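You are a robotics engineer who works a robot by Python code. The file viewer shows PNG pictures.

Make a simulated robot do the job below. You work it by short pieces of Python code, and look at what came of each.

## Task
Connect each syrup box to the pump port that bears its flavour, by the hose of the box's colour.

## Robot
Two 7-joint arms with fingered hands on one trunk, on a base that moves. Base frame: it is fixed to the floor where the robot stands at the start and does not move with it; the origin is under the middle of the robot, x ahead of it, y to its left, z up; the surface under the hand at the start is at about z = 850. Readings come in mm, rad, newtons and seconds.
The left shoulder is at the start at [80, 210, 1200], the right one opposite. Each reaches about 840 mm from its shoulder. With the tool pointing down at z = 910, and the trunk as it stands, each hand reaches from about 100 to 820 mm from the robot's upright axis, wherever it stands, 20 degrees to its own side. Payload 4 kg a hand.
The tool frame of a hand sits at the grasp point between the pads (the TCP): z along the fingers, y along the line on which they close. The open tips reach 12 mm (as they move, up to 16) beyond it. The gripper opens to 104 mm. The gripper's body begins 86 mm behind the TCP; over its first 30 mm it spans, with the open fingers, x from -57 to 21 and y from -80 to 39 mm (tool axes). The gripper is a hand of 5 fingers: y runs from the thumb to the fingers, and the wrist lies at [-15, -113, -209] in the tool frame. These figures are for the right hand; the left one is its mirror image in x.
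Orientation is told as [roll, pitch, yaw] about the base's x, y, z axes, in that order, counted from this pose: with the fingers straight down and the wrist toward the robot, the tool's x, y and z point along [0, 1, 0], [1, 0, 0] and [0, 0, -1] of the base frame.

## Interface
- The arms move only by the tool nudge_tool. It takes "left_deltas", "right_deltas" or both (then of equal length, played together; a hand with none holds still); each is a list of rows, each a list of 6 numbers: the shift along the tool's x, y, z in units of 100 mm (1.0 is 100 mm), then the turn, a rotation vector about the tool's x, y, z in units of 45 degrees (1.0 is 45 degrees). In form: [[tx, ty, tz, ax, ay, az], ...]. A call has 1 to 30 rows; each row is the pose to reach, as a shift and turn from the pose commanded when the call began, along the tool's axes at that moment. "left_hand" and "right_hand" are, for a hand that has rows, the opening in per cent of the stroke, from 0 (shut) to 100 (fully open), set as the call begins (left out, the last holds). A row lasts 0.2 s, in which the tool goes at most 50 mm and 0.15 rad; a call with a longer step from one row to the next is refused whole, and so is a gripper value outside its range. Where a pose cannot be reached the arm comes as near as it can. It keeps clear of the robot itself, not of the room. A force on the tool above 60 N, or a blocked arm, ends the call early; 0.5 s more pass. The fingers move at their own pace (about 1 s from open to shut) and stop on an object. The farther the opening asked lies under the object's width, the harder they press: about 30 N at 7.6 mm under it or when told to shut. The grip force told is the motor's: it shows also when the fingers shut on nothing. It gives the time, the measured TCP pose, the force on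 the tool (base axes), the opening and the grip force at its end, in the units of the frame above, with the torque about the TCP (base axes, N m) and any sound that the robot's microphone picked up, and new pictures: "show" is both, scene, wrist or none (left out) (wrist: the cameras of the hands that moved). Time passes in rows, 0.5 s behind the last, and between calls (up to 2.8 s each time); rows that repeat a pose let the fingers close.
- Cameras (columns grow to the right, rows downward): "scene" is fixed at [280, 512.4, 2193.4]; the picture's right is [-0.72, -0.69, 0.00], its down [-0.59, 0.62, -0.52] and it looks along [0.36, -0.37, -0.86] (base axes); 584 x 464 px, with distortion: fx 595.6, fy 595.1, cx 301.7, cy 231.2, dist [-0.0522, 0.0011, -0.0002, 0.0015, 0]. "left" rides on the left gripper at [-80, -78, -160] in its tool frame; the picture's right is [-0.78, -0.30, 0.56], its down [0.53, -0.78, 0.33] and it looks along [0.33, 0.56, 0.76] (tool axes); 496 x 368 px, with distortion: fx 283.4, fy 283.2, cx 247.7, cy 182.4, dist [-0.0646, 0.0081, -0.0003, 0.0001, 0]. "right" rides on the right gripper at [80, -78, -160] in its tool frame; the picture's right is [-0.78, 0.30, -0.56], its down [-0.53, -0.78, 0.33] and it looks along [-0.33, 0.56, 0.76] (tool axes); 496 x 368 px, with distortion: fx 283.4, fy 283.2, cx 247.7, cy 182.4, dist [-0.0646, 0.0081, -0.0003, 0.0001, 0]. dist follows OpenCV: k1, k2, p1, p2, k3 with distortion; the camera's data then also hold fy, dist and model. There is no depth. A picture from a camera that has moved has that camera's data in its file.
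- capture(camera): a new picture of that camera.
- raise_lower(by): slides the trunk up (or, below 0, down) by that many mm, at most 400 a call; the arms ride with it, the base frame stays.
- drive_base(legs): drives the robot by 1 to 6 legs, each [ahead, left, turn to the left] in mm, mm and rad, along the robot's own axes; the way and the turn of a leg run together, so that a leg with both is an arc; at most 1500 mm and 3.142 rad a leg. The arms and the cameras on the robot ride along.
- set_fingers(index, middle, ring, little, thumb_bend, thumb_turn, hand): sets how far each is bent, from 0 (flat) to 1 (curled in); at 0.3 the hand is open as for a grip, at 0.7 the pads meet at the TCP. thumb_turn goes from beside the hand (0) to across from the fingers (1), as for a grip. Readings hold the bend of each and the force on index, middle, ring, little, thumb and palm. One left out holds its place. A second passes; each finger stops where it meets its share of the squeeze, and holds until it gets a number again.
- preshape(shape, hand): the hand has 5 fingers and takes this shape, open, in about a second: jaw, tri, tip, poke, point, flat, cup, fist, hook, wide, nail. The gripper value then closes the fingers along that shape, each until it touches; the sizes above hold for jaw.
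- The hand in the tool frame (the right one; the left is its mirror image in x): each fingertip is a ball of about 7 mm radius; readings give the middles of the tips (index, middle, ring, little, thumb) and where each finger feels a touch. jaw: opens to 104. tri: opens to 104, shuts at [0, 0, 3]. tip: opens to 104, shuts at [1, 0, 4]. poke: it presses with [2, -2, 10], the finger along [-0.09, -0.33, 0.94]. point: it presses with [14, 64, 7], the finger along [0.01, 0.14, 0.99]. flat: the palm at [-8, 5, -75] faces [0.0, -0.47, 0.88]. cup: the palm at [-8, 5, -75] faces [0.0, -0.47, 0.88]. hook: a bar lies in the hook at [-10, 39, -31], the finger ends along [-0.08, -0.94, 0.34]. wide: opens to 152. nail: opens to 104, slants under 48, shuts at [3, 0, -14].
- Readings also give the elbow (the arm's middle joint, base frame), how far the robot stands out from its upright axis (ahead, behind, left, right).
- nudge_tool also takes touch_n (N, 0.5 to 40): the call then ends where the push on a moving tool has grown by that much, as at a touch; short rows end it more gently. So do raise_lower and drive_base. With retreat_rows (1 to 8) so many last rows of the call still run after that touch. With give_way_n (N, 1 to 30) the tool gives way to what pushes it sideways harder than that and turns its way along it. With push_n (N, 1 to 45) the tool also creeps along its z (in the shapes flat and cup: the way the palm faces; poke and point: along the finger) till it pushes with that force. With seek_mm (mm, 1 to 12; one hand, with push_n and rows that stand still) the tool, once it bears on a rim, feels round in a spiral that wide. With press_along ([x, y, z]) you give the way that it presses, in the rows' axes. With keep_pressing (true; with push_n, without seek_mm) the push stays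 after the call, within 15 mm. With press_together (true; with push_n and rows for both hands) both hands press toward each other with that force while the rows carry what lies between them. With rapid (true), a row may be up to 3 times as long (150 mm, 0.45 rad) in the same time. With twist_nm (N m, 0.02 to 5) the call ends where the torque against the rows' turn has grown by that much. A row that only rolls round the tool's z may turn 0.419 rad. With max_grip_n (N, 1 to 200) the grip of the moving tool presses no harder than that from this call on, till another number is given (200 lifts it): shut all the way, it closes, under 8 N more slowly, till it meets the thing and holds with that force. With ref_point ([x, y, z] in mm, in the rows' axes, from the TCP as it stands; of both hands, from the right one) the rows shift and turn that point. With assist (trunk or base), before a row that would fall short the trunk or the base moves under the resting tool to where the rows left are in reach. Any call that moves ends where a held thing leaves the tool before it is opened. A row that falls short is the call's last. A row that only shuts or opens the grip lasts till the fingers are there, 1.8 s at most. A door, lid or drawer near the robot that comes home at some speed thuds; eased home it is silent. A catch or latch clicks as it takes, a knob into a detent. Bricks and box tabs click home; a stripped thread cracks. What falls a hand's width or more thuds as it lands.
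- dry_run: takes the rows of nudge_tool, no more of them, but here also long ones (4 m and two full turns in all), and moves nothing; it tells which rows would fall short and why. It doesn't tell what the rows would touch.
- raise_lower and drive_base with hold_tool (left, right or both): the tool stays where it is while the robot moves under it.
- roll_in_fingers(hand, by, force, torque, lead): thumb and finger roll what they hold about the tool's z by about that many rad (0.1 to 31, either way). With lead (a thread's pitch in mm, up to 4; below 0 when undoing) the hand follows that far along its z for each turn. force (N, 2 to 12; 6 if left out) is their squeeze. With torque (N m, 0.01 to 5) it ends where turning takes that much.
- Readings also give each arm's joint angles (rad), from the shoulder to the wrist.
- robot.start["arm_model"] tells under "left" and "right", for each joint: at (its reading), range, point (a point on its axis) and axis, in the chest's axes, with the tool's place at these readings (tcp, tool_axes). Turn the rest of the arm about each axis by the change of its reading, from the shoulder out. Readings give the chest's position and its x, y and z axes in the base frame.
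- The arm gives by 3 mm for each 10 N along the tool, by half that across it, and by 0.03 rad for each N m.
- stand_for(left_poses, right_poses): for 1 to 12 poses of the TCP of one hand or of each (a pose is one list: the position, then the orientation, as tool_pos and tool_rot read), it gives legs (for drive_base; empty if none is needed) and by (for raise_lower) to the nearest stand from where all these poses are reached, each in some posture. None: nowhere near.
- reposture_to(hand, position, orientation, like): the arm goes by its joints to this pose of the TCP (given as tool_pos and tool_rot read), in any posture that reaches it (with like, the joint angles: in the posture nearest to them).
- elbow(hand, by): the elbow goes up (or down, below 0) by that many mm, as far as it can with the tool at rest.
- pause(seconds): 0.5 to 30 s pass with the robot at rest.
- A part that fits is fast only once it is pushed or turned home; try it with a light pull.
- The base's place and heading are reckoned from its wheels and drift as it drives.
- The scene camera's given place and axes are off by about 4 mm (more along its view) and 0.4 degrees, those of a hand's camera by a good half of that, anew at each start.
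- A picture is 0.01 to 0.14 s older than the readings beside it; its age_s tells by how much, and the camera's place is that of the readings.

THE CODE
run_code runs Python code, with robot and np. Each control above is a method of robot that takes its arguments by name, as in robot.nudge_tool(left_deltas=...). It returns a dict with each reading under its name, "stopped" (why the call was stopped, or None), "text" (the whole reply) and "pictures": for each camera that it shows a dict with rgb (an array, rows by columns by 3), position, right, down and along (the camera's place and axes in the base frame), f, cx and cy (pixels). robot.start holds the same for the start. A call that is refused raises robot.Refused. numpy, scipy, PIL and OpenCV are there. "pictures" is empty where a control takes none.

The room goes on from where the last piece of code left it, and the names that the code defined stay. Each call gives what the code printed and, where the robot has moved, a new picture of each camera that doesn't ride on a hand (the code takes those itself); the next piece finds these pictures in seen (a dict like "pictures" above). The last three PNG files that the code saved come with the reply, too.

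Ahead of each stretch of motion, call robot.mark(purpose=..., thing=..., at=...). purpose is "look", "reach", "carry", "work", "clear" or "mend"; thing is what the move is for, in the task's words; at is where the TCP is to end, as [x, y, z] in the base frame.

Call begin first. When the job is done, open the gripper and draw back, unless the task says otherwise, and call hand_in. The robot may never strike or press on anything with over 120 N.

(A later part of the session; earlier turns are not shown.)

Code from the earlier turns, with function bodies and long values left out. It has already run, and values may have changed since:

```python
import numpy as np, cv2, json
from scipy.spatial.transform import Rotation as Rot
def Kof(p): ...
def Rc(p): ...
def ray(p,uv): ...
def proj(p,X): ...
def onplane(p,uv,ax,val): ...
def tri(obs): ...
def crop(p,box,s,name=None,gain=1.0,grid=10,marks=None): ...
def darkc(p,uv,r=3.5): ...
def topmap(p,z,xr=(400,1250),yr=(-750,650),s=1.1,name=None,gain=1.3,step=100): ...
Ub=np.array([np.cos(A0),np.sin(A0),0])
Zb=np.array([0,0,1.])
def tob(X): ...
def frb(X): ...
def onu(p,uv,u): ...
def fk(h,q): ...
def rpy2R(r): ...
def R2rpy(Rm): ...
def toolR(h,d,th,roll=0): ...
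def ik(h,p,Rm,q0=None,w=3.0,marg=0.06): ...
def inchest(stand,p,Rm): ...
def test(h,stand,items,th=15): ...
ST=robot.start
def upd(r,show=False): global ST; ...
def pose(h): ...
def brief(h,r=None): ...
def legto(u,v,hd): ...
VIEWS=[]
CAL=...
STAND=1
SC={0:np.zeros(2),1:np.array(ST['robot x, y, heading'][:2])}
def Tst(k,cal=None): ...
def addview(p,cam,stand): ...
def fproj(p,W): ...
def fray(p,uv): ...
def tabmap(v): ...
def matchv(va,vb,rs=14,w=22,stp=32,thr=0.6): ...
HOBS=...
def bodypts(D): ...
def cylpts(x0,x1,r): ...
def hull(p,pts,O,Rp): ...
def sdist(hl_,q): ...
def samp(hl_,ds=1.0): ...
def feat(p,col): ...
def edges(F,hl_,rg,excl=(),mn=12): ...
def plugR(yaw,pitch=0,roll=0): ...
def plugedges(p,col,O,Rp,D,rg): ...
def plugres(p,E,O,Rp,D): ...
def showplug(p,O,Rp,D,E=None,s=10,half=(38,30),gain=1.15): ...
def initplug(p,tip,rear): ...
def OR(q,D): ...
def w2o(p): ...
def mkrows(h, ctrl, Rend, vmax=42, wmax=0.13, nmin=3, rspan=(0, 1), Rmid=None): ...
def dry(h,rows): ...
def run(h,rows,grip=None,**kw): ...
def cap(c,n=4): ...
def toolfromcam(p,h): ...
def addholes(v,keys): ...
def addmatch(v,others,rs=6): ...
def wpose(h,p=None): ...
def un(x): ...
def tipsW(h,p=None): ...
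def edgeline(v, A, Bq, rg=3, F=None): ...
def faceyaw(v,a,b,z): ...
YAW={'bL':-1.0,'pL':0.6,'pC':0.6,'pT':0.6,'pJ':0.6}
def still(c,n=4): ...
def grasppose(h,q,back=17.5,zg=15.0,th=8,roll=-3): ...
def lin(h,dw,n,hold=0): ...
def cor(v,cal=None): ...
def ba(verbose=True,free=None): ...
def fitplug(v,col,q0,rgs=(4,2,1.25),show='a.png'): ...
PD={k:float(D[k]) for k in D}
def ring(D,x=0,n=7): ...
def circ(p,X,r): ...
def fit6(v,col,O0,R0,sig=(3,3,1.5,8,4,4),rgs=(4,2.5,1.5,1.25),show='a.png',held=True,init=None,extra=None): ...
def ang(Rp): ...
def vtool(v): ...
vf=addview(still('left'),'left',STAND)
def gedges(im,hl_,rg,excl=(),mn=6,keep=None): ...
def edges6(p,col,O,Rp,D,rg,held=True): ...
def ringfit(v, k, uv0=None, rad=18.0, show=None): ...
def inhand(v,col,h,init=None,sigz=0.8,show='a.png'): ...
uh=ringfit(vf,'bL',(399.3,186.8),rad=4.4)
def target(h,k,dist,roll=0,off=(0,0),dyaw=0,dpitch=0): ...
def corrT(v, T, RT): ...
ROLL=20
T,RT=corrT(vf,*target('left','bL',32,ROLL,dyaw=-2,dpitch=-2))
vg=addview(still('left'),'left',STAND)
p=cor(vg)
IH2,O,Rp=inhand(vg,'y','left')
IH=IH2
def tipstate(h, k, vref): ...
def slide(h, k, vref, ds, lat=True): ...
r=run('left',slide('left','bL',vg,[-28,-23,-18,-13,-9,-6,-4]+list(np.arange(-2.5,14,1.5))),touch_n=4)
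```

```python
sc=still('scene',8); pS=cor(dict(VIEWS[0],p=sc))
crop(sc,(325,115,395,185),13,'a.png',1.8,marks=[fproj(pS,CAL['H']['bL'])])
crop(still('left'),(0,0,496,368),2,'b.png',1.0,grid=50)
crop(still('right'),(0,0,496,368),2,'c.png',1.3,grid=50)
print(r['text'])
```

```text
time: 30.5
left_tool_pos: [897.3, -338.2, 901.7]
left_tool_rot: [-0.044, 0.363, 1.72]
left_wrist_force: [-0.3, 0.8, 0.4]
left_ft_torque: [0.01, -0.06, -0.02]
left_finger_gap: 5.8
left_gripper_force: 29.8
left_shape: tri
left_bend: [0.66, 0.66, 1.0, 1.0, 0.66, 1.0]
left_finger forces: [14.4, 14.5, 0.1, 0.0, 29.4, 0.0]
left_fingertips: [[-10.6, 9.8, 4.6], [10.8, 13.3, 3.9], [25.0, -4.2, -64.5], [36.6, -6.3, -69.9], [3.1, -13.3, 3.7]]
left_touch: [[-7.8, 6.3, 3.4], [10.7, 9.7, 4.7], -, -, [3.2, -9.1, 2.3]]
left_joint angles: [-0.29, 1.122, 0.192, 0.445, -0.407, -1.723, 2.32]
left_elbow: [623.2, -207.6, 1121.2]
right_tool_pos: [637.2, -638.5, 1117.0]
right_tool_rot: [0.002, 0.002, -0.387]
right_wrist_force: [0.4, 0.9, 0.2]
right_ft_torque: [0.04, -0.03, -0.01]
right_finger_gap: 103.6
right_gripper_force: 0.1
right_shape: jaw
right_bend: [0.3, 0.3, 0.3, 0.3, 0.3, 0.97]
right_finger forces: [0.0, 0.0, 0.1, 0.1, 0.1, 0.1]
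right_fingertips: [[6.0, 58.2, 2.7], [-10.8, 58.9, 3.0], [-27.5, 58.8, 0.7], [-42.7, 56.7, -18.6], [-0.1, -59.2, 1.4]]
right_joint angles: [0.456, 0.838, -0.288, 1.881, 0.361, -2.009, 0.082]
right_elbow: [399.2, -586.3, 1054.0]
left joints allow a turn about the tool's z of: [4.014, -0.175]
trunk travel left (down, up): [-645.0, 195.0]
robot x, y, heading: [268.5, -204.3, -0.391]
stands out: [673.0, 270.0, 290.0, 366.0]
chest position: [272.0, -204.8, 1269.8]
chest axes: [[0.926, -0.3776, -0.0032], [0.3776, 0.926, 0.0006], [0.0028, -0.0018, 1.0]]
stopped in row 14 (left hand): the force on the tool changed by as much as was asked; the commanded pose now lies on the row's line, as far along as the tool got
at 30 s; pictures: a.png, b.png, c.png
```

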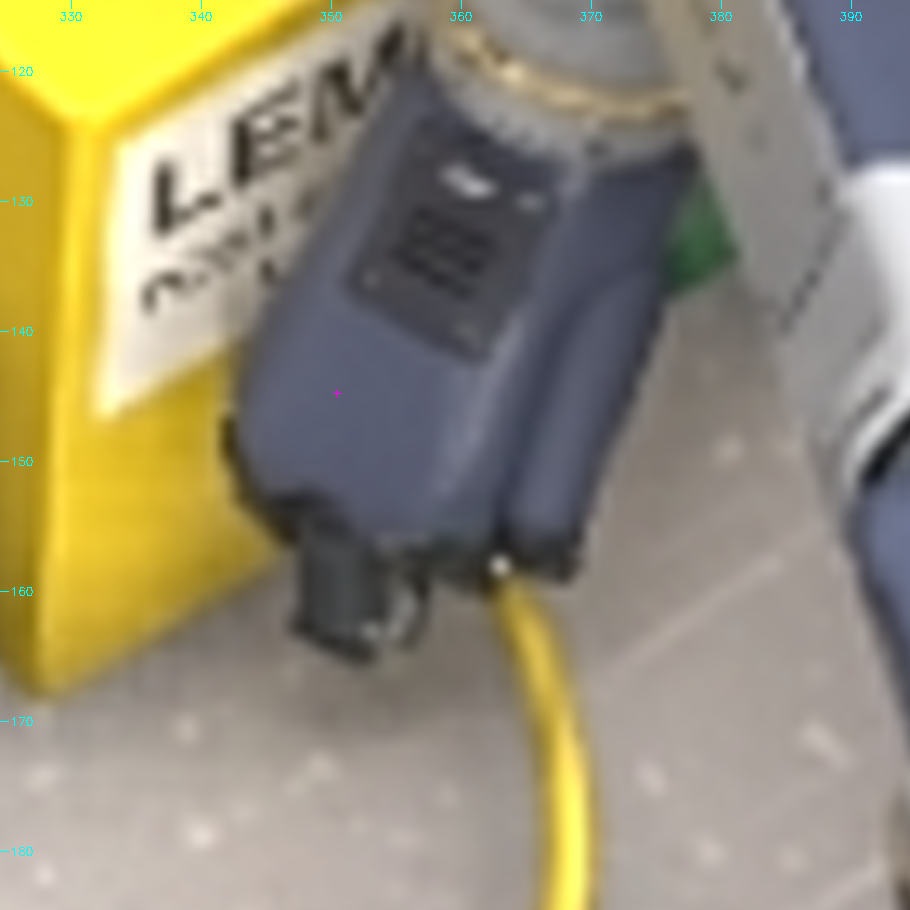

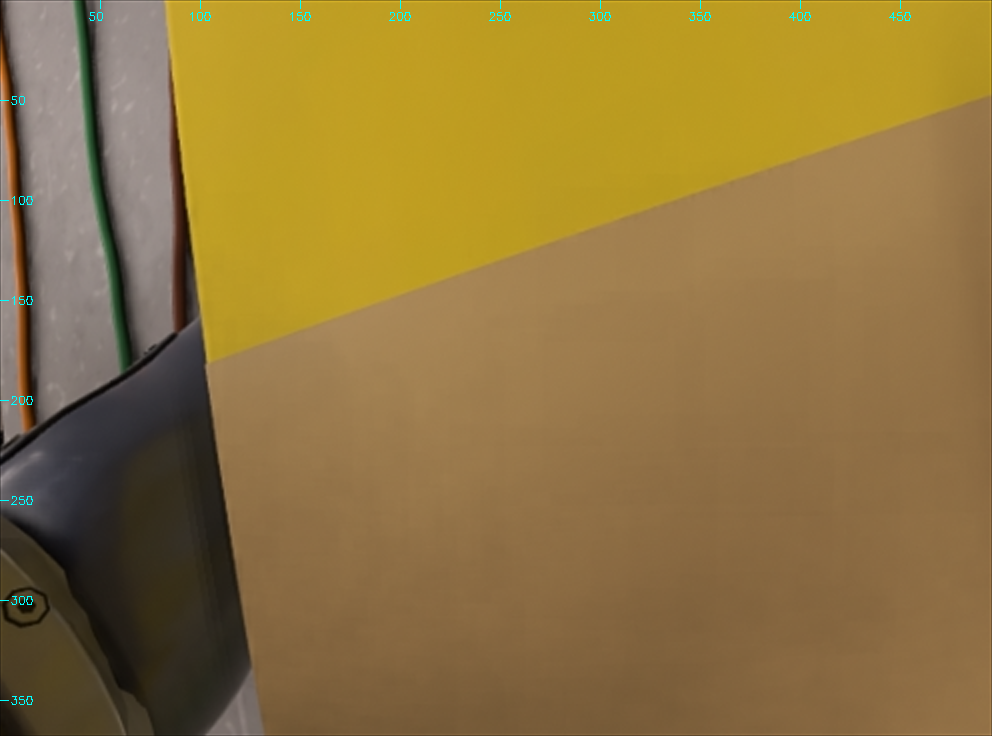

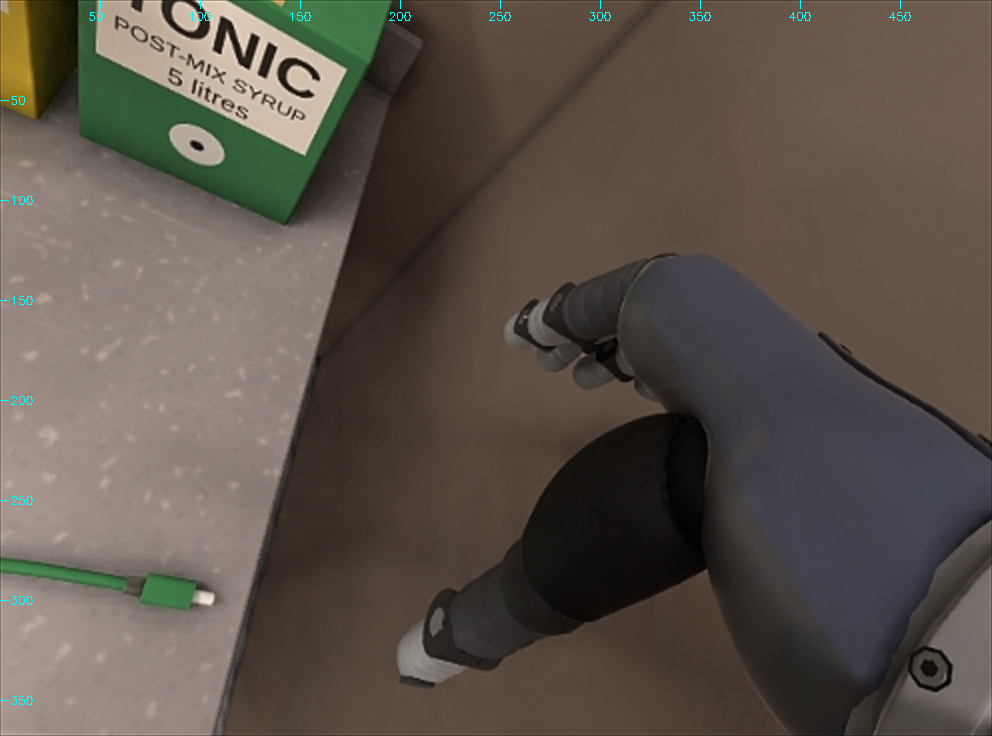

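```python
def axis_tool(h,k): return (wpose(h)[1].T@plugR(YAW[k])[:,0]).round(4).tolist()
r=run('left',[[0]*6]*5,push_n=15,seek_mm=3,press_along=axis_tool('left','bL')); print(r.get('left_touch'),r.get('left_mean force'),tipstate('left','bL',vg))
```

```text
left t 48.9 pos [ 898.5 -334.8  900.1] bench [ 940.14 -188.48  900.1 ] rot [0.043, 0.342, 1.844] F [-13.     0.85   0.9 ] gap 3.6 grip 30.3
   q [-0.225, 1.312, 0.216, 0.066, -0.38, -1.63, 2.433] elbow [ 677.31 -100.44 1173.7 ] ff [15.2, 23.5, 0.0, 0.0, 28.9, 0.0]
   tips [[-8.0, 9.1, 5.3], [6.5, 15.5, 4.8], [25.4, -4.3, -66.0], [36.4, -7.3, -71.6], [7.8, -10.4, 1.7]]
   MSG ['left hand out of reach, approached as far as the arm can: row 5 (row 5: joint 4 at its end (1 is at the shoulder); short by 0.0 mm and 0.0 rad)', "left joints allow a turn about the tool's z of: [4.014, 0.0]", 'the left tool went since the first touch: [2.2, 2.8, -2.1]']
[[-5.8, 4.9, 4.9], [4.6, 11.3, 5.4], None, None, [4.2, -7.2, 2.0]] [-5.78, 3.23, -0.27] [ 7.69  7.77 -4.22]
at 49 s; pictures: scene
```

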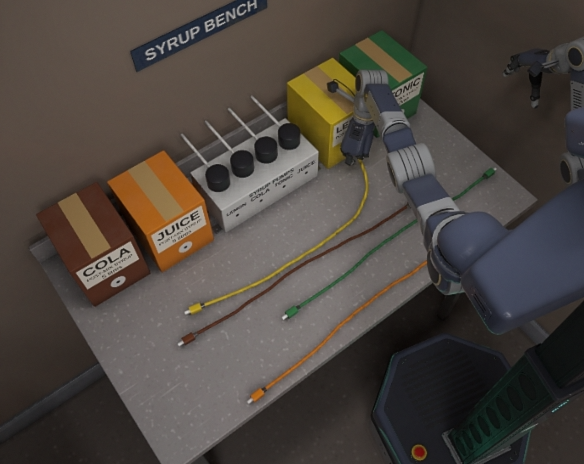

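```python
print(r['text'][:900])
F=tob(r['left_wrist_force']);M=tob(r['left_ft_torque']); print('F',F,'M',M,'nearest point of the force line',np.cross(F,M)/(F@F)*1000)
sc=still('scene',8)
crop(sc,(315,65,415,185),9,'a.png',1.6,marks=[fproj(pS,CAL['H']['bL'])])
crop(still('left'),(0,0,496,368),2,'b.png',1.0,grid=50)
```

```text
time: 48.9
left_tool_pos: [898.5, -334.8, 900.1]
left_tool_rot: [0.043, 0.342, 1.844]
left_wrist_force: [-12.7, 2.9, 0.9]
left_mean force: [-5.78, 3.23, -0.27]
left_ft_torque: [-0.04, 0.06, 0.1]
left_finger_gap: 3.6
left_gripper_force: 30.3
left_shape: tri
left_bend: [0.66, 0.63, 1.0, 1.0, 0.67, 1.0]
left_finger forces: [15.2, 23.5, 0.0, 0.0, 28.9, 0.0]
left_fingertips: [[-8.0, 9.1, 5.3], [6.5, 15.5, 4.8], [25.4, -4.3, -66.0], [36.4, -7.3, -71.6], [7.8, -10.4, 1.7]]
left_touch: [[-5.8, 4.9, 4.9], [4.6, 11.3, 5.4], -, -, [4.2, -7.2, 2.0]]
left_joint angles: [-0.225, 1.312, 0.216, 0.066, -0.38, -1.63, 2.433]
left_elbow: [652.9, -206.3, 1173.7]
left hand out of reach, approached as far as the arm can: row 5 (row 5: joint 4 at its end (1 is at the shoulder); short by 0.0 mm and 0.0 rad)
right_tool_pos: [634.3, -637.8, 1117.1]
right_tool_rot: [0.002, 0.002, -0.387]
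right_wrist_force: [-1.5, -
F [-13.     0.85   0.9 ] M [-0.05  0.05  0.1 ] nearest point of the force line [ 0.22  7.36 -3.79]
at 49 s; pictures: a.png, b.png
```

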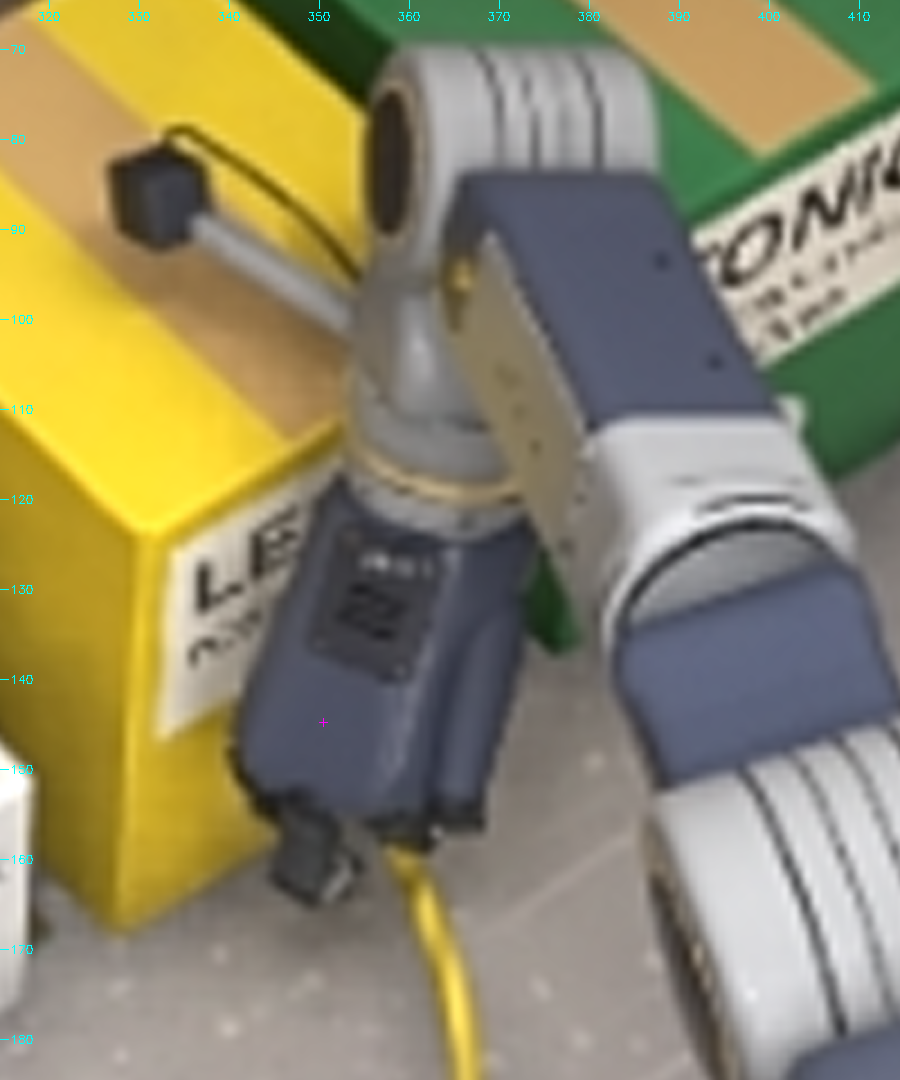

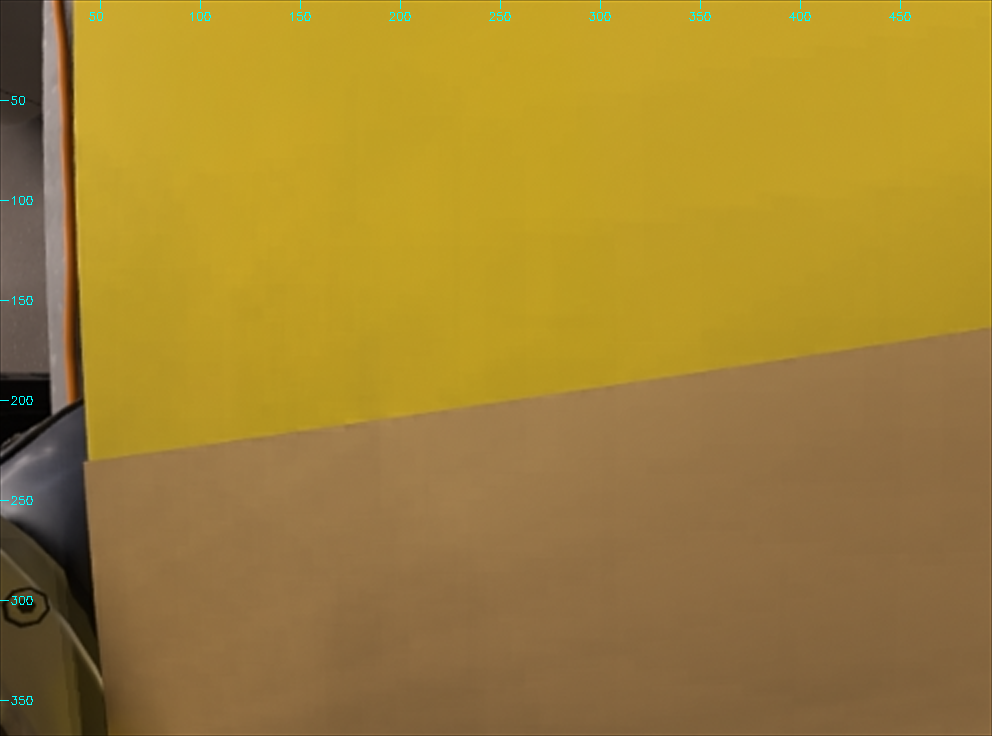

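```python
print(robot.dry_run(left_deltas=[[0]*6])['text']); tp,Rt=pose('left'); print(np.array(ST['left_fingertips'])@Rt.T+tp)
Rz,t=Tst(STAND)
T=Rz@np.array([896.8,-338.2,901.0])+t; RT=Rz@rpy2R([-0.044,0.363,1.72])
tpw,Rtw=wpose('left'); T=T+(tpw-(Rz@tp+t))*0.5
robot.mark(purpose='mend',thing='straighten the yellow plug at the LEMON box',at=[897,-338,901])
rows=mkrows('left',[T],RT,vmax=3,wmax=0.04); rows+= [rows[-1]]*3
r=run('left',rows); print(r.get('left_touch'),tob(r.get('left_mean force')),tob(r['left_ft_torque']),tipstate('left','bL',vg))
```

```text
every row is in reach
left fingertips at the last pose, as now bent (base frame): [[910.0, -325.0, 892.0], [895.0, -324.0, 891.0], [878.0, -322.0, 965.0], [866.0, -325.0, 970.0], [900.0, -347.0, 903.0]]
[[ 904.17 -326.27  891.74]
 [ 888.52 -324.01  890.65]
 [ 871.82 -323.14  964.69]
 [ 861.69 -326.8   971.41]
 [ 893.69 -346.8   902.3 ]]
left t 50.7 pos [ 897.7 -335.7  898.7] bench [ 939.5 -189.5  898.7] rot [-0.035, 0.357, 1.733] F [-14.24   6.73  -1.8 ] gap 4.1 grip 30.8
   q [-0.278, 1.154, 0.188, 0.372, -0.403, -1.696, 2.339] elbow [ 655.14 -104.3  1128.1 ] ff [18.9, 26.2, 0.0, 0.0, 27.3, 0.0]
   tips [[-9.1, 11.1, 6.1], [6.5, 15.5, 4.8], [25.4, -4.3, -66.0], [36.4, -7.3, -71.6], [5.9, -10.4, 2.2]]
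   MSG ["left joints allow a turn about the tool's z of: [4.014, -0.175]"]
[[-6.9, 8.4, 4.8], [5.4, 12.7, 4.6], None, None, [3.2, -7.7, 2.6]] [-14.18   6.68  -1.85] [0.04 0.16 0.17] [ 6.67  3.49 -2.61]
at 51 s; pictures: scene
```

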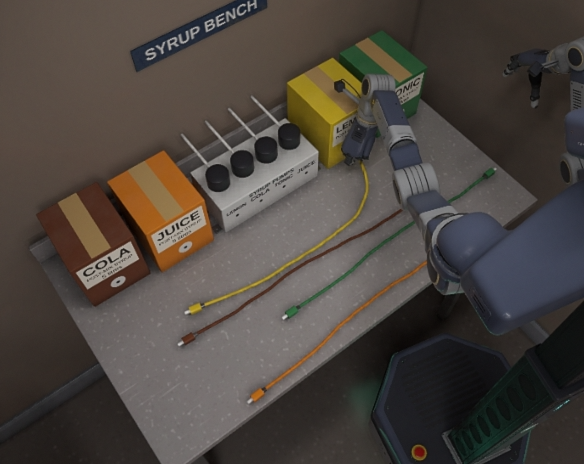

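```python
r=run('left',lin('left',-6.5*Ub,3,hold=3)); print(r.get('left_touch'),'Fmean',tob(r.get('left_mean force')),tob(r['left_ft_torque']),tipstate('left','bL',vg))
print(robot.dry_run(left_deltas=[[0]*6])['text']); tp,Rt=pose('left'); print((np.array(ST['left_fingertips'])@Rt.T+tp)[:2])
```

```text
left t 52.0 pos [ 896.1 -336.4  901.3] bench [ 938.03 -190.44  901.3 ] rot [-0.049, 0.361, 1.725] F [-4.24  4.99 -2.7 ] gap 3.7 grip 30.6
   q [-0.29, 1.121, 0.187, 0.442, -0.405, -1.717, 2.33] elbow [ 648.58 -105.04 1125.1 ] ff [19.8, 22.8, 0.0, 0.0, 27.4, 0.1]
   tips [[-9.1, 11.1, 6.1], [6.5, 15.5, 4.8], [25.4, -4.3, -66.0], [36.4, -7.3, -71.6], [3.8, -11.3, 2.5]]
   MSG ["left joints allow a turn about the tool's z of: [4.014, -0.175]"]
[[-5.8, 7.8, 5.4], [3.8, 12.8, 5.2], None, None, [2.7, -6.1, 2.5]] Fmean [-4.03  5.   -2.56] [0.   0.05 0.12] [ 5.22  2.53 -1.35]
every row is in reach
left fingertips at the last pose, as now bent (base frame): [[905.0, -329.0, 893.0], [890.0, -327.0, 892.0], [866.0, -323.0, 964.0], [854.0, -325.0, 969.0], [895.0, -350.0, 904.0]]
[[ 904.09 -326.67  892.1 ]
 [ 887.97 -324.82  891.04]]
at 52 s; pictures: scene
```

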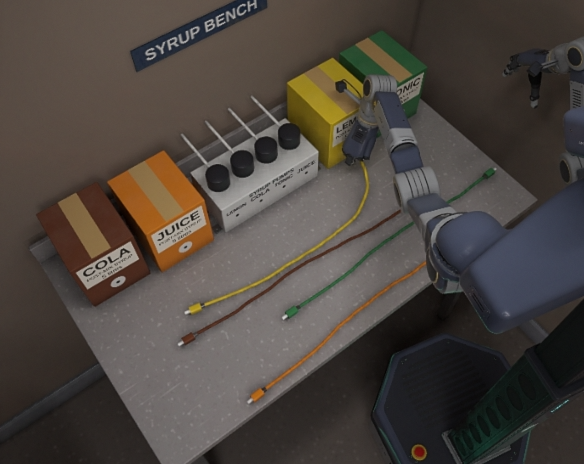

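```python
def relrows(h,dw,rv=(0,0,0),c=(0,0,0),n=4,hold=3):
    # shift dw (bench axes) and turn rv (bench axes, degrees) about the tool-frame point c
    Rt=wpose(h)[1]; d=Rt.T@frb(dw); w=Rt.T@frb(np.radians(rv)); c=np.array(c,float); rows=[]
    for i in range(n):
        f=(i+1)/n; rows.append(np.r_[(d*f+c-Rot.from_rotvec(w*f).apply(c))/100,w*f/(np.pi/4)].round(5).tolist())
    return rows+[rows[-1]]*hold
def rep(h,k,vref,r):
    print('   touch',[t for t in r.get(h+'_touch') or [] if t],'Fmean',tob(r[h+'_mean force']) if h+'_mean force' in r else None,'M',tob(r[h+'_ft_torque']),'tip',tipstate(h,k,vref))
r=run('left',relrows('left',[0,2.3,-1.0],[0,0,5],[-27,-12,6.5])); rep('left','bL',vg,r)
```

```text
left t 53.5 pos [ 895.  -338.4  900.1] bench [ 937.26 -192.59  900.1 ] rot [-0.05, 0.359, 1.81] F [-2.74  3.21 -2.1 ] gap 3.7 grip 29.9
   q [-0.29, 1.141, 0.201, 0.405, -0.403, -1.719, 2.419] elbow [ 650.22 -103.26 1126.1 ] ff [18.8, 22.5, 0.0, 0.0, 27.5, 0.0]
   tips [[-9.1, 11.1, 6.1], [6.5, 15.5, 4.8], [25.4, -4.3, -66.0], [36.4, -7.3, -71.6], [5.2, -10.9, 2.3]]
   MSG ["left joints allow a turn about the tool's z of: [4.189, -0.175]"]
   touch [[-6.8, 7.9, 5.8], [3.9, 11.7, 4.6], [2.9, -7.2, 3.2]] Fmean [-3.36  3.91 -2.18] M [0.01 0.08 0.05] tip [ 5.45  3.18 -1.21]
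at 54 s; pictures: scene
```

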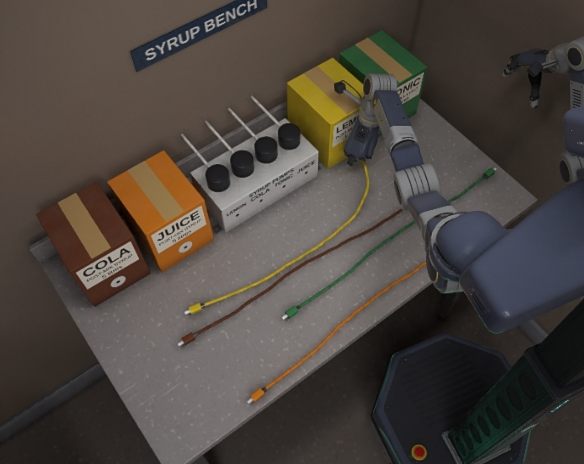

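```python
robot.mark(purpose='work',thing='push the yellow hose into the LEMON box',at=[905,-338,899])
r=run('left',relrows('left',[-0.5,2.0,-1.5],n=2,hold=2)); rep('left','bL',vg,r)
if np.hypot(*tob(r['left_mean force'])[1:])<2.5:
    r=run('left',relrows('left',[13,0,0],n=9,hold=2),touch_n=19); rep('left','bL',vg,r)
```

```text
left t 54.4 pos [ 895.3 -337.9  899.7] bench [ 937.47 -192.05  899.7 ] rot [-0.049, 0.363, 1.806] F [-3.92  1.09 -1.5 ] gap 3.7 grip 29.6
   q [-0.288, 1.138, 0.201, 0.41, -0.403, -1.717, 2.416] elbow [ 651.88 -104.82 1126.6 ] ff [17.7, 21.9, 0.0, 0.0, 28.4, 0.0]
   tips [[-9.1, 11.1, 6.1], [6.5, 15.5, 4.8], [25.4, -4.3, -66.0], [36.4, -7.3, -71.6], [5.2, -10.9, 2.3]]
   MSG ["left joints allow a turn about the tool's z of: [4.189, -0.175]"]
   touch [[-6.9, 7.6, 5.0], [4.2, 11.8, 4.8], [3.4, -6.4, 2.9]] Fmean [-3.64  1.23 -0.95] M [0.   0.06 0.07] tip [ 5.08  3.47 -1.53]
STOPPED: stopped in row 11 (left hand): the force on the tool changed by as much as was asked; the commanded pose now lies on the row's line, as far along as the tool got
left t 57.1 pos [ 898.9 -336.7  897.6] bench [ 940.84 -190.29  897.6 ] rot [-0.025, 0.348, 1.823] F [-8.8   2.44  1.9 ] gap 3.7 grip 29.5
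   q [-0.267, 1.203, 0.202, 0.269, -0.401, -1.676, 2.436] elbow [ 659.23 -107.08 1144.3 ] ff [17.2, 22.7, 0.0, 0.1, 28.6, 0.1]
   tips [[-9.5, 10.9, 4.8], [5.5, 15.8, 5.1], [25.4, -4.3, -66.0], [36.4, -7.3, -71.6], [6.8, -10.7, 0.9]]
   MSG ["left joints allow a turn about the tool's z of: [4.189, 0.0]", "stopped in row 11 (left hand): the force on the tool changed by as much as was asked; the commanded pose now lies on the row's line, as far along as the tool got"]
   touch [[-6.1, 8.3, 5.5], [3.8, 13.0, 4.8], [5.3, -6.3, 2.2]] Fmean [-22.6    4.47   0.84] M [-0.05  0.    0.12] tip [ 7.33  5.4  -3.67]
at 57 s; pictures: scene
```

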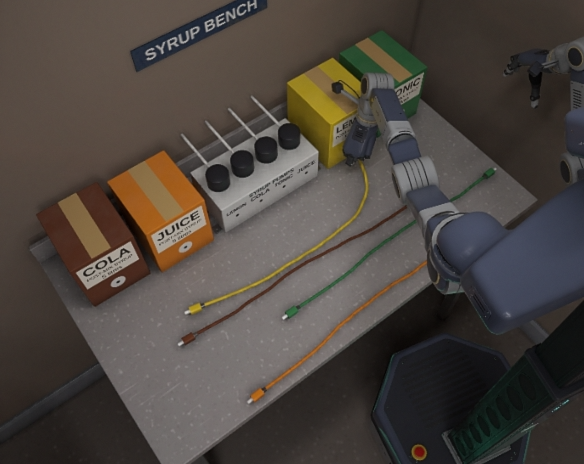

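```python
PUSHED=wpose('left')
robot.mark(purpose='mend',thing='light pull on the yellow plug at the LEMON box',at=[890,-336,899])
r=run('left',relrows('left',[-6,0,0],n=4,hold=2)); rep('left','bL',vg,r)
r=run('left',relrows('left',[-5,0,0],n=4,hold=2),touch_n=5); rep('left','bL',vg,r)
```

```text
left t 58.4 pos [ 897.3 -335.9  896.4] bench [ 939.13 -189.76  896.4 ] rot [-0.036, 0.355, 1.819] F [1.85 1.71 2.7 ] gap 3.7 grip 29.9
   q [-0.279, 1.164, 0.202, 0.351, -0.401, -1.703, 2.426] elbow [ 654.88 -107.07 1133.4 ] ff [18.6, 21.1, 0.0, 0.1, 30.0, 0.1]
   tips [[-9.5, 10.9, 4.8], [4.8, 15.3, 4.7], [25.4, -4.3, -66.0], [36.4, -7.3, -71.6], [6.6, -9.7, 1.8]]
   MSG ["left joints allow a turn about the tool's z of: [4.189, -0.175]"]
   touch [[-6.5, 8.5, 3.9], [4.5, 13.3, 4.6], [4.1, -7.1, 1.3]] Fmean [1.53 1.78 2.21] M [-0.05 -0.02  0.11] tip [ 6.87  5.12 -3.21]
left t 60.4 pos [ 889.7 -335.3  895.2] bench [ 931.53 -190.37  895.2 ] rot [-0.032, 0.351, 1.816] F [-0.09  0.59 -0.4 ] gap 2.4 grip 20.5
   q [-0.293, 1.124, 0.202, 0.422, -0.4, -1.738, 2.414] elbow [ 647.2  -102.13 1121.2 ] ff [9.6, 15.3, 0.0, 0.1, 22.0, 0.0]
   tips [[-12.0, 6.4, 4.1], [7.3, 13.9, 4.6], [25.4, -4.3, -66.0], [36.4, -7.3, -71.6], [9.6, -11.5, 1.9]]
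   MSG ["left joints allow a turn about the tool's z of: [4.363, -0.175]"]
   touch [[-8.5, 2.5, 4.6], [7.6, 11.6, 5.4], [6.2, -7.6, 3.1]] Fmean [0.38 0.19 0.01] M [ 0.01 -0.03  0.02] tip [-1.77  6.13 -4.92]
at 60 s; pictures: scene
```

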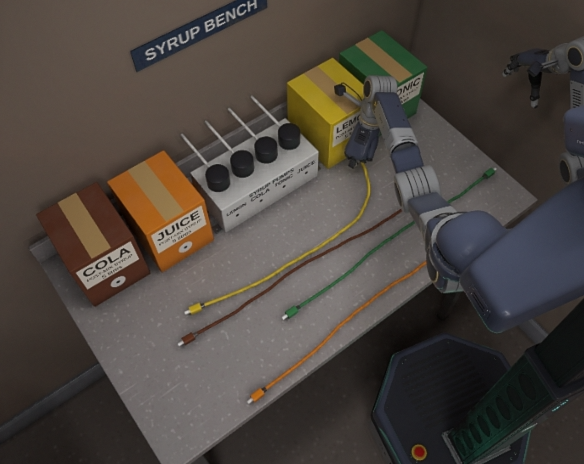

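```python
r=run('left',relrows('left',[-45,0,0],n=5,hold=0)); rep('left','bL',vg,r)
```

```text
left t 62.0 pos [ 845.4 -327.4  896.5] bench [ 886.54 -189.57  896.5 ] rot [-0.032, 0.351, 1.816] F [ 1.83 -1.33  0.1 ] gap 2.4 grip 21.3
   q [-0.368, 0.929, 0.208, 0.785, -0.391, -1.899, 2.389] elbow [ 609.38 -105.04 1073.3 ] ff [9.4, 15.5, 0.0, 0.1, 22.1, 0.0]
   tips [[-12.0, 6.4, 4.1], [7.3, 13.9, 4.6], [25.4, -4.3, -66.0], [36.4, -7.3, -71.6], [9.6, -11.5, 1.9]]
   MSG ["left joints allow a turn about the tool's z of: [5.411, -0.873]"]
   touch [[-8.6, 3.2, 3.6], [7.0, 12.4, 5.1], [5.9, -8.3, 3.2]] Fmean None M [ 0.    0.   -0.01] tip [-46.61   6.02  -4.68]
at 62 s; pictures: scene
```

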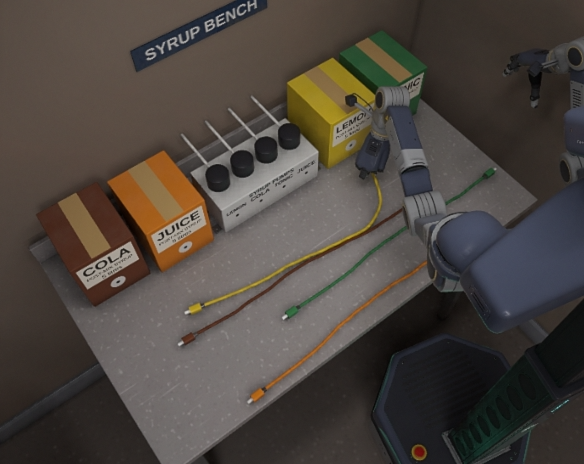

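```python
vh=addview(still('left'),'left',STAND); p=cor(vh)
crop(vh['p'],(0,0,496,368),3,'a.png',1.3,grid=50,marks=[fproj(p,CAL['H']['bL'])])
crop(vh['p'],(200,170,320,290),9,'b.png',1.8)
```

```text
at 62 s; pictures: a.png, b.png
```

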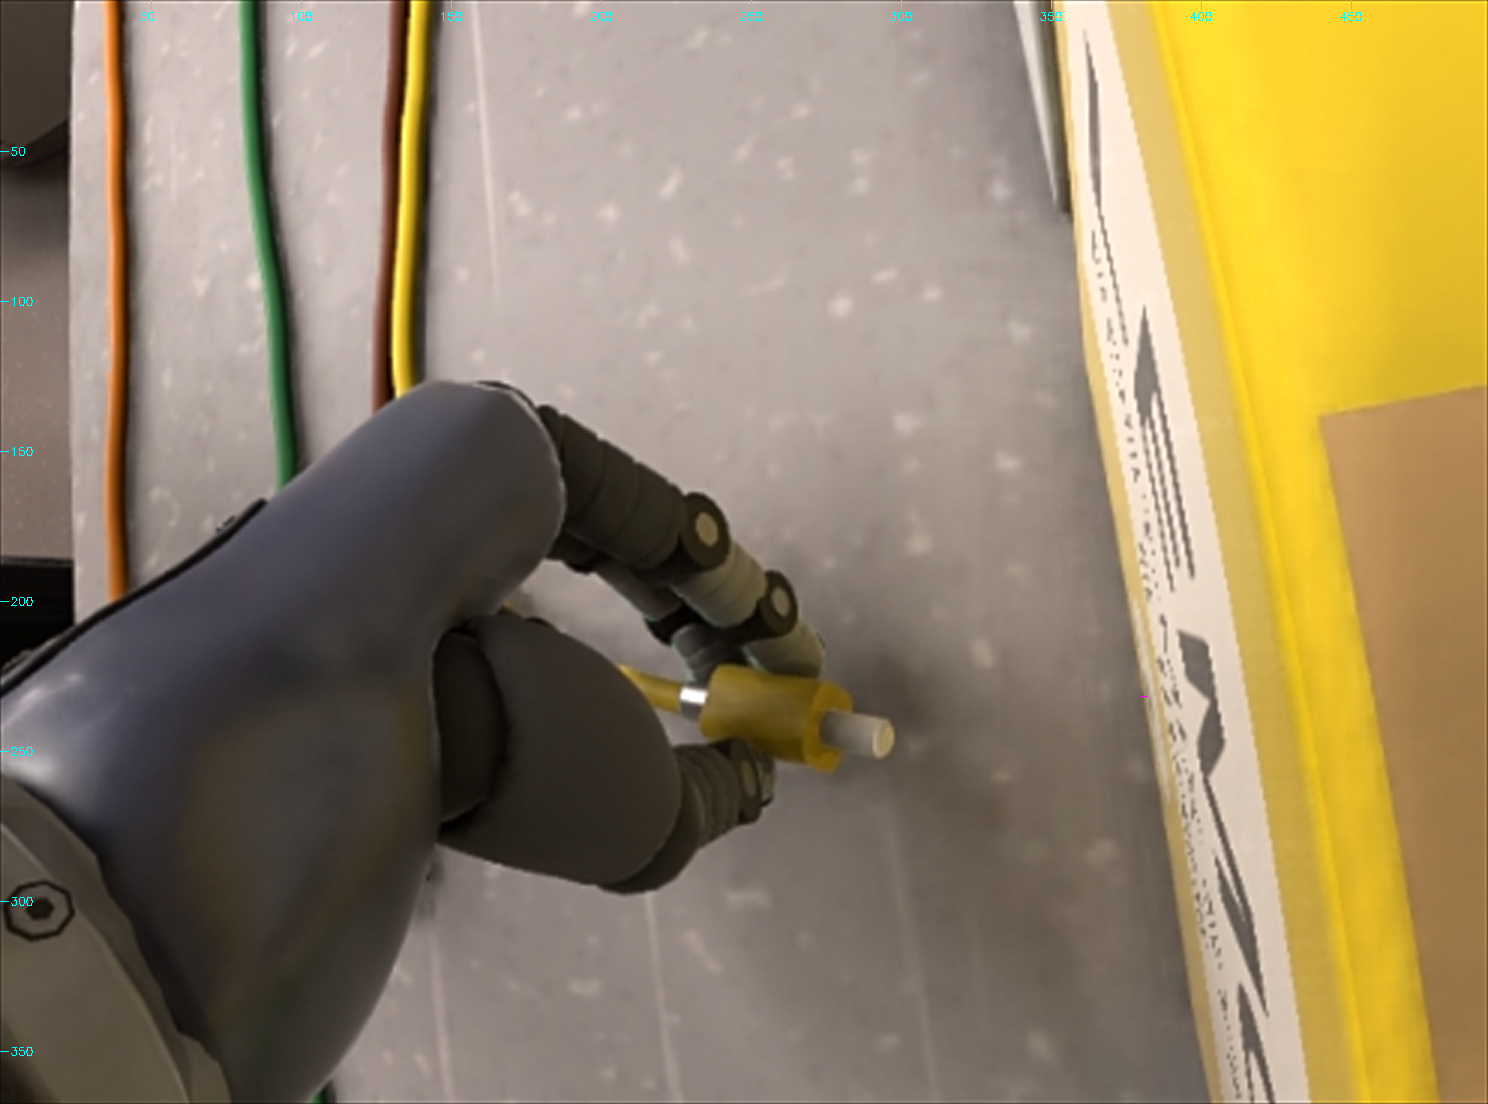

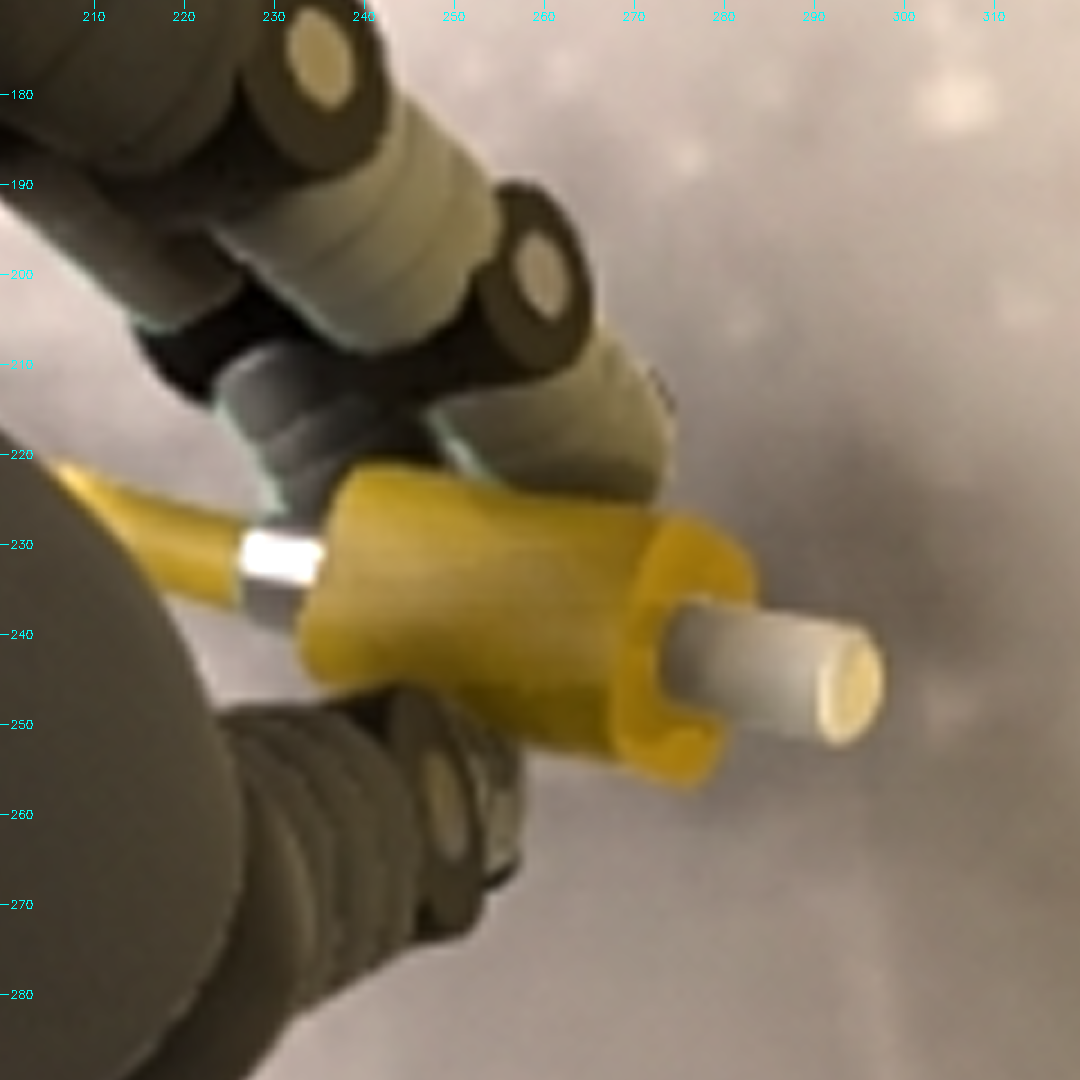

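```python
addmatch(vh,[2,3,vf['i'],vg['i']]); ba(False); print(CAL['dv'][vh['i']])
IHold=IH
tp,Rt=vtool(vh); O0=tp+Rt@IH[0];R0_=Rt@IH[1]; G=O0-17*R0_[:,0]
O,Rp=fit6(vh,'y',O0,R0_,sig=(5,12,8,30,15,8),init=[-1,-7,2,-20,-6,0],extra=lambda O,Rp:[((G-O)@Rp[:,2])/1.2])
IH=(Rt.T@(O-tp),Rt.T@Rp); print(IH,tob(O),ang(Rp),'tip',tob(O+PD['pl']*Rp[:,0]-CAL['H']['bL']))
tch=np.array([t for t in ST['left_touch'] if t is not None]); print('touch in plug',(tch-IH[0])@IH[1])
print(ST['left_bend'])
```

```text
[-0.52  0.26  0.09 -1.01  0.61 -0.64]
fit6 d [ -2.41  -6.78   1.5  -19.02  -5.47  -0.64] +- [0.31 0.23 0.81 0.4  0.67 1.37] n [70, 37, 23] res 0.17
(array([-12.76, -15.21,   3.4 ]), array([[-0.79, -0.61, -0.06],
       [-0.62,  0.79,  0.05],
       [ 0.01,  0.08, -1.  ]])) [ 898.66 -197.9   898.27] [-12.95 -13.16 -19.46] tip [-50.55  -4.07   0.79]
touch in plug [[-14.62  11.92   0.58]
 [-32.56   9.69  -1.28]
 [-18.96  -6.04  -0.46]]
[0.69, 0.63, 1.0, 1.0, 0.67, 1.0]
at 62 s; pictures: a.png
```

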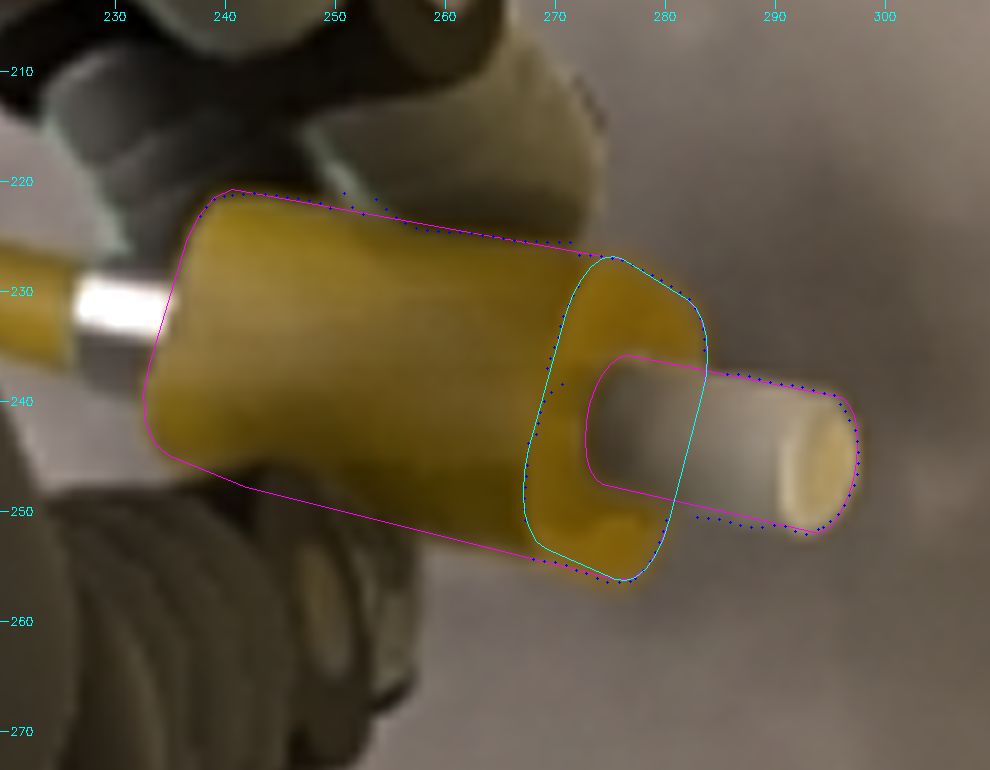

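```python
def newstand():
    global STAND
    old=STAND; Rz,t=Tst(old); STAND+=1; c=np.array(ST['robot x, y, heading'][:2]); SC[STAND]=c
    CAL['drift'][STAND]=np.r_[(Rz@np.r_[c,0]+t)[:2]-c,CAL['drift'][old][2]]
robot.mark(purpose='mend',thing='set the yellow plug down for a fresh grip',at=w2o(frb([835,-185,863])).round().tolist())
r=upd(robot.drive_base(legs=[legto(360,-160,-13)],hold_tool='left')); newstand(); brief('left'); print(r['robot x, y, heading'],r['stands out'])
Rd=toolR('left',plugR(-12)[:,0],5,0); print('plug then',ang(Rd@IH[1]))
T=frb([835,-185,CAL['zt']+17]); tp,Rt=wpose('left')
rows=mkrows('left',[frb([840,-187,895]),T],Rd,vmax=20,wmax=0.1,rspan=(0,0.85)); dry('left',rows)
r=run('left',rows)
r=run('left',lin('left',[0,0,-6],5),touch_n=2); print(r.get('left_touch'),wpose('left')[0][2]-CAL['zt'])
```

```text
left t 64.3 pos [ 846.9 -327.6  895.7] bench [ 888.05 -189.53  895.7 ] rot [-0.032, 0.35, 1.822] F [-0.33  0.15  0.3 ] gap 2.4 grip 21.5
   q [-0.559, 0.759, 0.374, 1.107, -0.499, -2.016, 2.353] elbow [ 616.54 -112.4  1041.3 ] ff [9.6, 15.6, 0.0, 0.0, 22.0, 0.0]
   tips [[-12.0, 6.4, 4.1], [7.3, 13.9, 4.6], [25.4, -4.3, -66.0], [36.4, -7.3, -71.6], [9.6, -11.5, 1.9]]
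[334.5, -215.4, -0.381] [582.0, 270.0, 298.0, 366.0]
plug then [-50.11  -3.35  -1.35]
10 rows; dry: every row is in reach
left fingertips at the last pose, as now bent (base frame): [[814.0, -315.0, 866.0], [799.0, -301.0, 864.0], [770.0, -309.0, 933.0], [758.0, -306.0, 937.0], [787.0, -324.0, 866.0]]
left t 67.1 pos [ 798.8 -317.4  869.8] bench [ 838.95 -187.07  869.8 ] rot [-0.084, -0.001, 1.205] F [-0.91 -0.65 -0.7 ] gap 2.4 grip 20.9
   q [-0.752, 0.569, 0.255, 1.192, -0.778, -1.957, 1.946] elbow [ 563.58  -97.29 1005.4 ] ff [9.7, 15.3, 0.0, 0.0, 22.1, 0.0]
   tips [[-12.0, 6.4, 4.1], [7.3, 13.9, 4.6], [25.4, -4.3, -66.0], [36.4, -7.3, -71.6], [9.6, -11.5, 1.9]]
   MSG ["left joints allow a turn about the tool's z of: [5.411, -1.396]"]
STOPPED: stopped in row 5 (left hand): the force on the tool changed by as much as was asked; the commanded pose now lies on the row's line, as far along as the tool got
left t 68.9 pos [ 800.3 -317.1  863.4] bench [ 840.38 -186.54  863.4 ] rot [-0.084, -0.001, 1.205] F [1.33 0.52 1.5 ] gap 2.7 grip 21.3
   q [-0.75, 0.569, 0.257, 1.171, -0.777, -1.939, 1.957] elbow [ 562.13  -93.27 1007.5 ] ff [15.6, 16.5, 0.0, 0.1, 22.9, 0.0]
   tips [[-8.1, 7.2, 5.1], [7.3, 13.9, 4.6], [25.4, -4.3, -66.0], [36.4, -7.3, -71.6], [10.1, -12.1, 2.3]]
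   MSG ["left joints allow a turn about the tool's z of: [5.411, -1.396]", "stopped in row 5 (left hand): the force on the tool changed by as much as was asked; the commanded pose now lies on the row's line, as far along as the tool got"]
[[-6.3, 5.3, 4.0], [7.1, 10.8, 5.2], None, None, [6.8, -8.0, 3.3]] 12.473347376619927
at 69 s; pictures: scene
```

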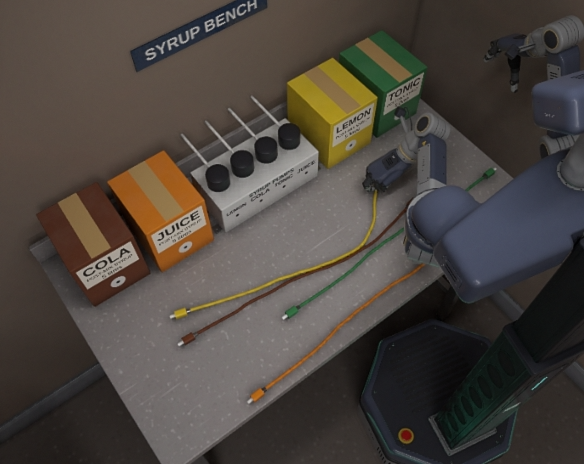

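```python
r=run('left',lin('left',[0,0,1.5],2,hold=1),grip=36)
```

```text
left t 70.3 pos [ 800.1 -316.8  864.3] bench [ 840.13 -186.27  864.3 ] rot [-0.083, 0.0, 1.204] F [-0.15  0.28 -1.  ] gap 38.3 grip 0.2
   q [-0.752, 0.565, 0.257, 1.178, -0.775, -1.944, 1.955] elbow [ 563.14  -91.99 1008.2 ] ff [0.0, 0.0, 0.1, 0.0, 0.1, 0.1]
   tips [[-9.0, 25.9, 4.2], [7.7, 25.4, 3.1], [24.9, -7.2, -55.6], [36.7, -8.1, -61.5], [0.6, -26.8, 3.6]]
   MSG ["left joints allow a turn about the tool's z of: [5.411, -1.396]"]
at 70 s; pictures: scene
```

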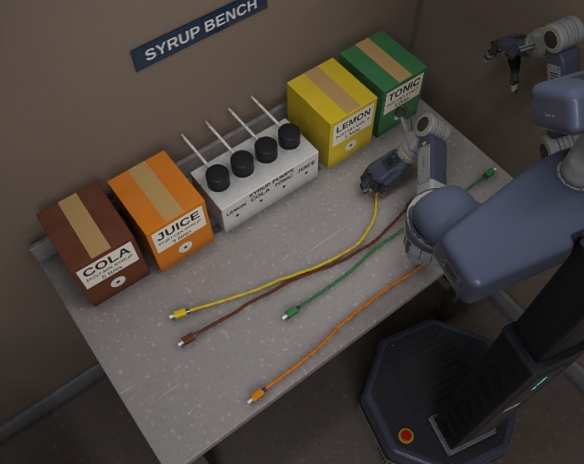

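```python
vi=addview(still('left'),'left',STAND); addmatch(vi,[0,2,3,5,vf['i']],rs=12); ba()
p=cor(vi); crop(vi['p'],(0,0,496,368),3,'a.png',1.3,grid=50,marks=[fproj(p,CAL['H']['bL'])])
```

```text
match [(2, 13, 27, 0.11), (3, 13, 19, 0.07), (11, 13, 31, 0.12), (12, 13, 33, 0.12), (0, 14, 72, 0.26), (2, 14, 16, 0.13), (3, 14, 12, 0.17), (11, 14, 23, 0.2)]
holes [(6, 'bL', 0.06), (6, 'pJ', 0.03), (8, 'bL', 0.03), (8, 'pJ', 0.04), (8, 'pT', 0.08), (9, 'bL', 0.1), (10, 'bL', 0.04), (11, 'bL', 0.18)]
scene [-1.5   1.51  1.47 -0.11 -0.51 -8.31]
left [-0.15  0.25  3.1  -3.41  7.19 -0.45]
right [-3.75  1.68  1.55 -3.03 -1.91 -1.31]
zt 850.7730463292482
drift [-2.73  1.72 -3.65] dv {10: [-1.1, -1.5, 0.5, 0.9, 0.2, 0.2], 11: [-0.4, 0.0, 0.9, -0.9, -0.3, -1.6], 12: [0.7, -0.1, 1.2, 1.2, 0.4, -0.4], 13: [-0.6, 0.2, 0.3, -1.3, 0.6, -0.7], 14: [0.0, 0.0, -0.9, 1.0, -0.9, -0.1]}
{'bC': [969.6, 523.4, 900.4], 'bJ': [954.9, 341.5, 900.4], 'bL': [961.4, -196.0, 900.5], 'bT': [966.6, -380.5, 900.5], 'pL': [956.8, 184.7, 900.6], 'pC': [957.6, 110.1, 900.6], 'pT': [958.4, 35.5, 900.6], 'pJ': [959.3, -39.2, 900.6]}
at 70 s; pictures: a.png
```

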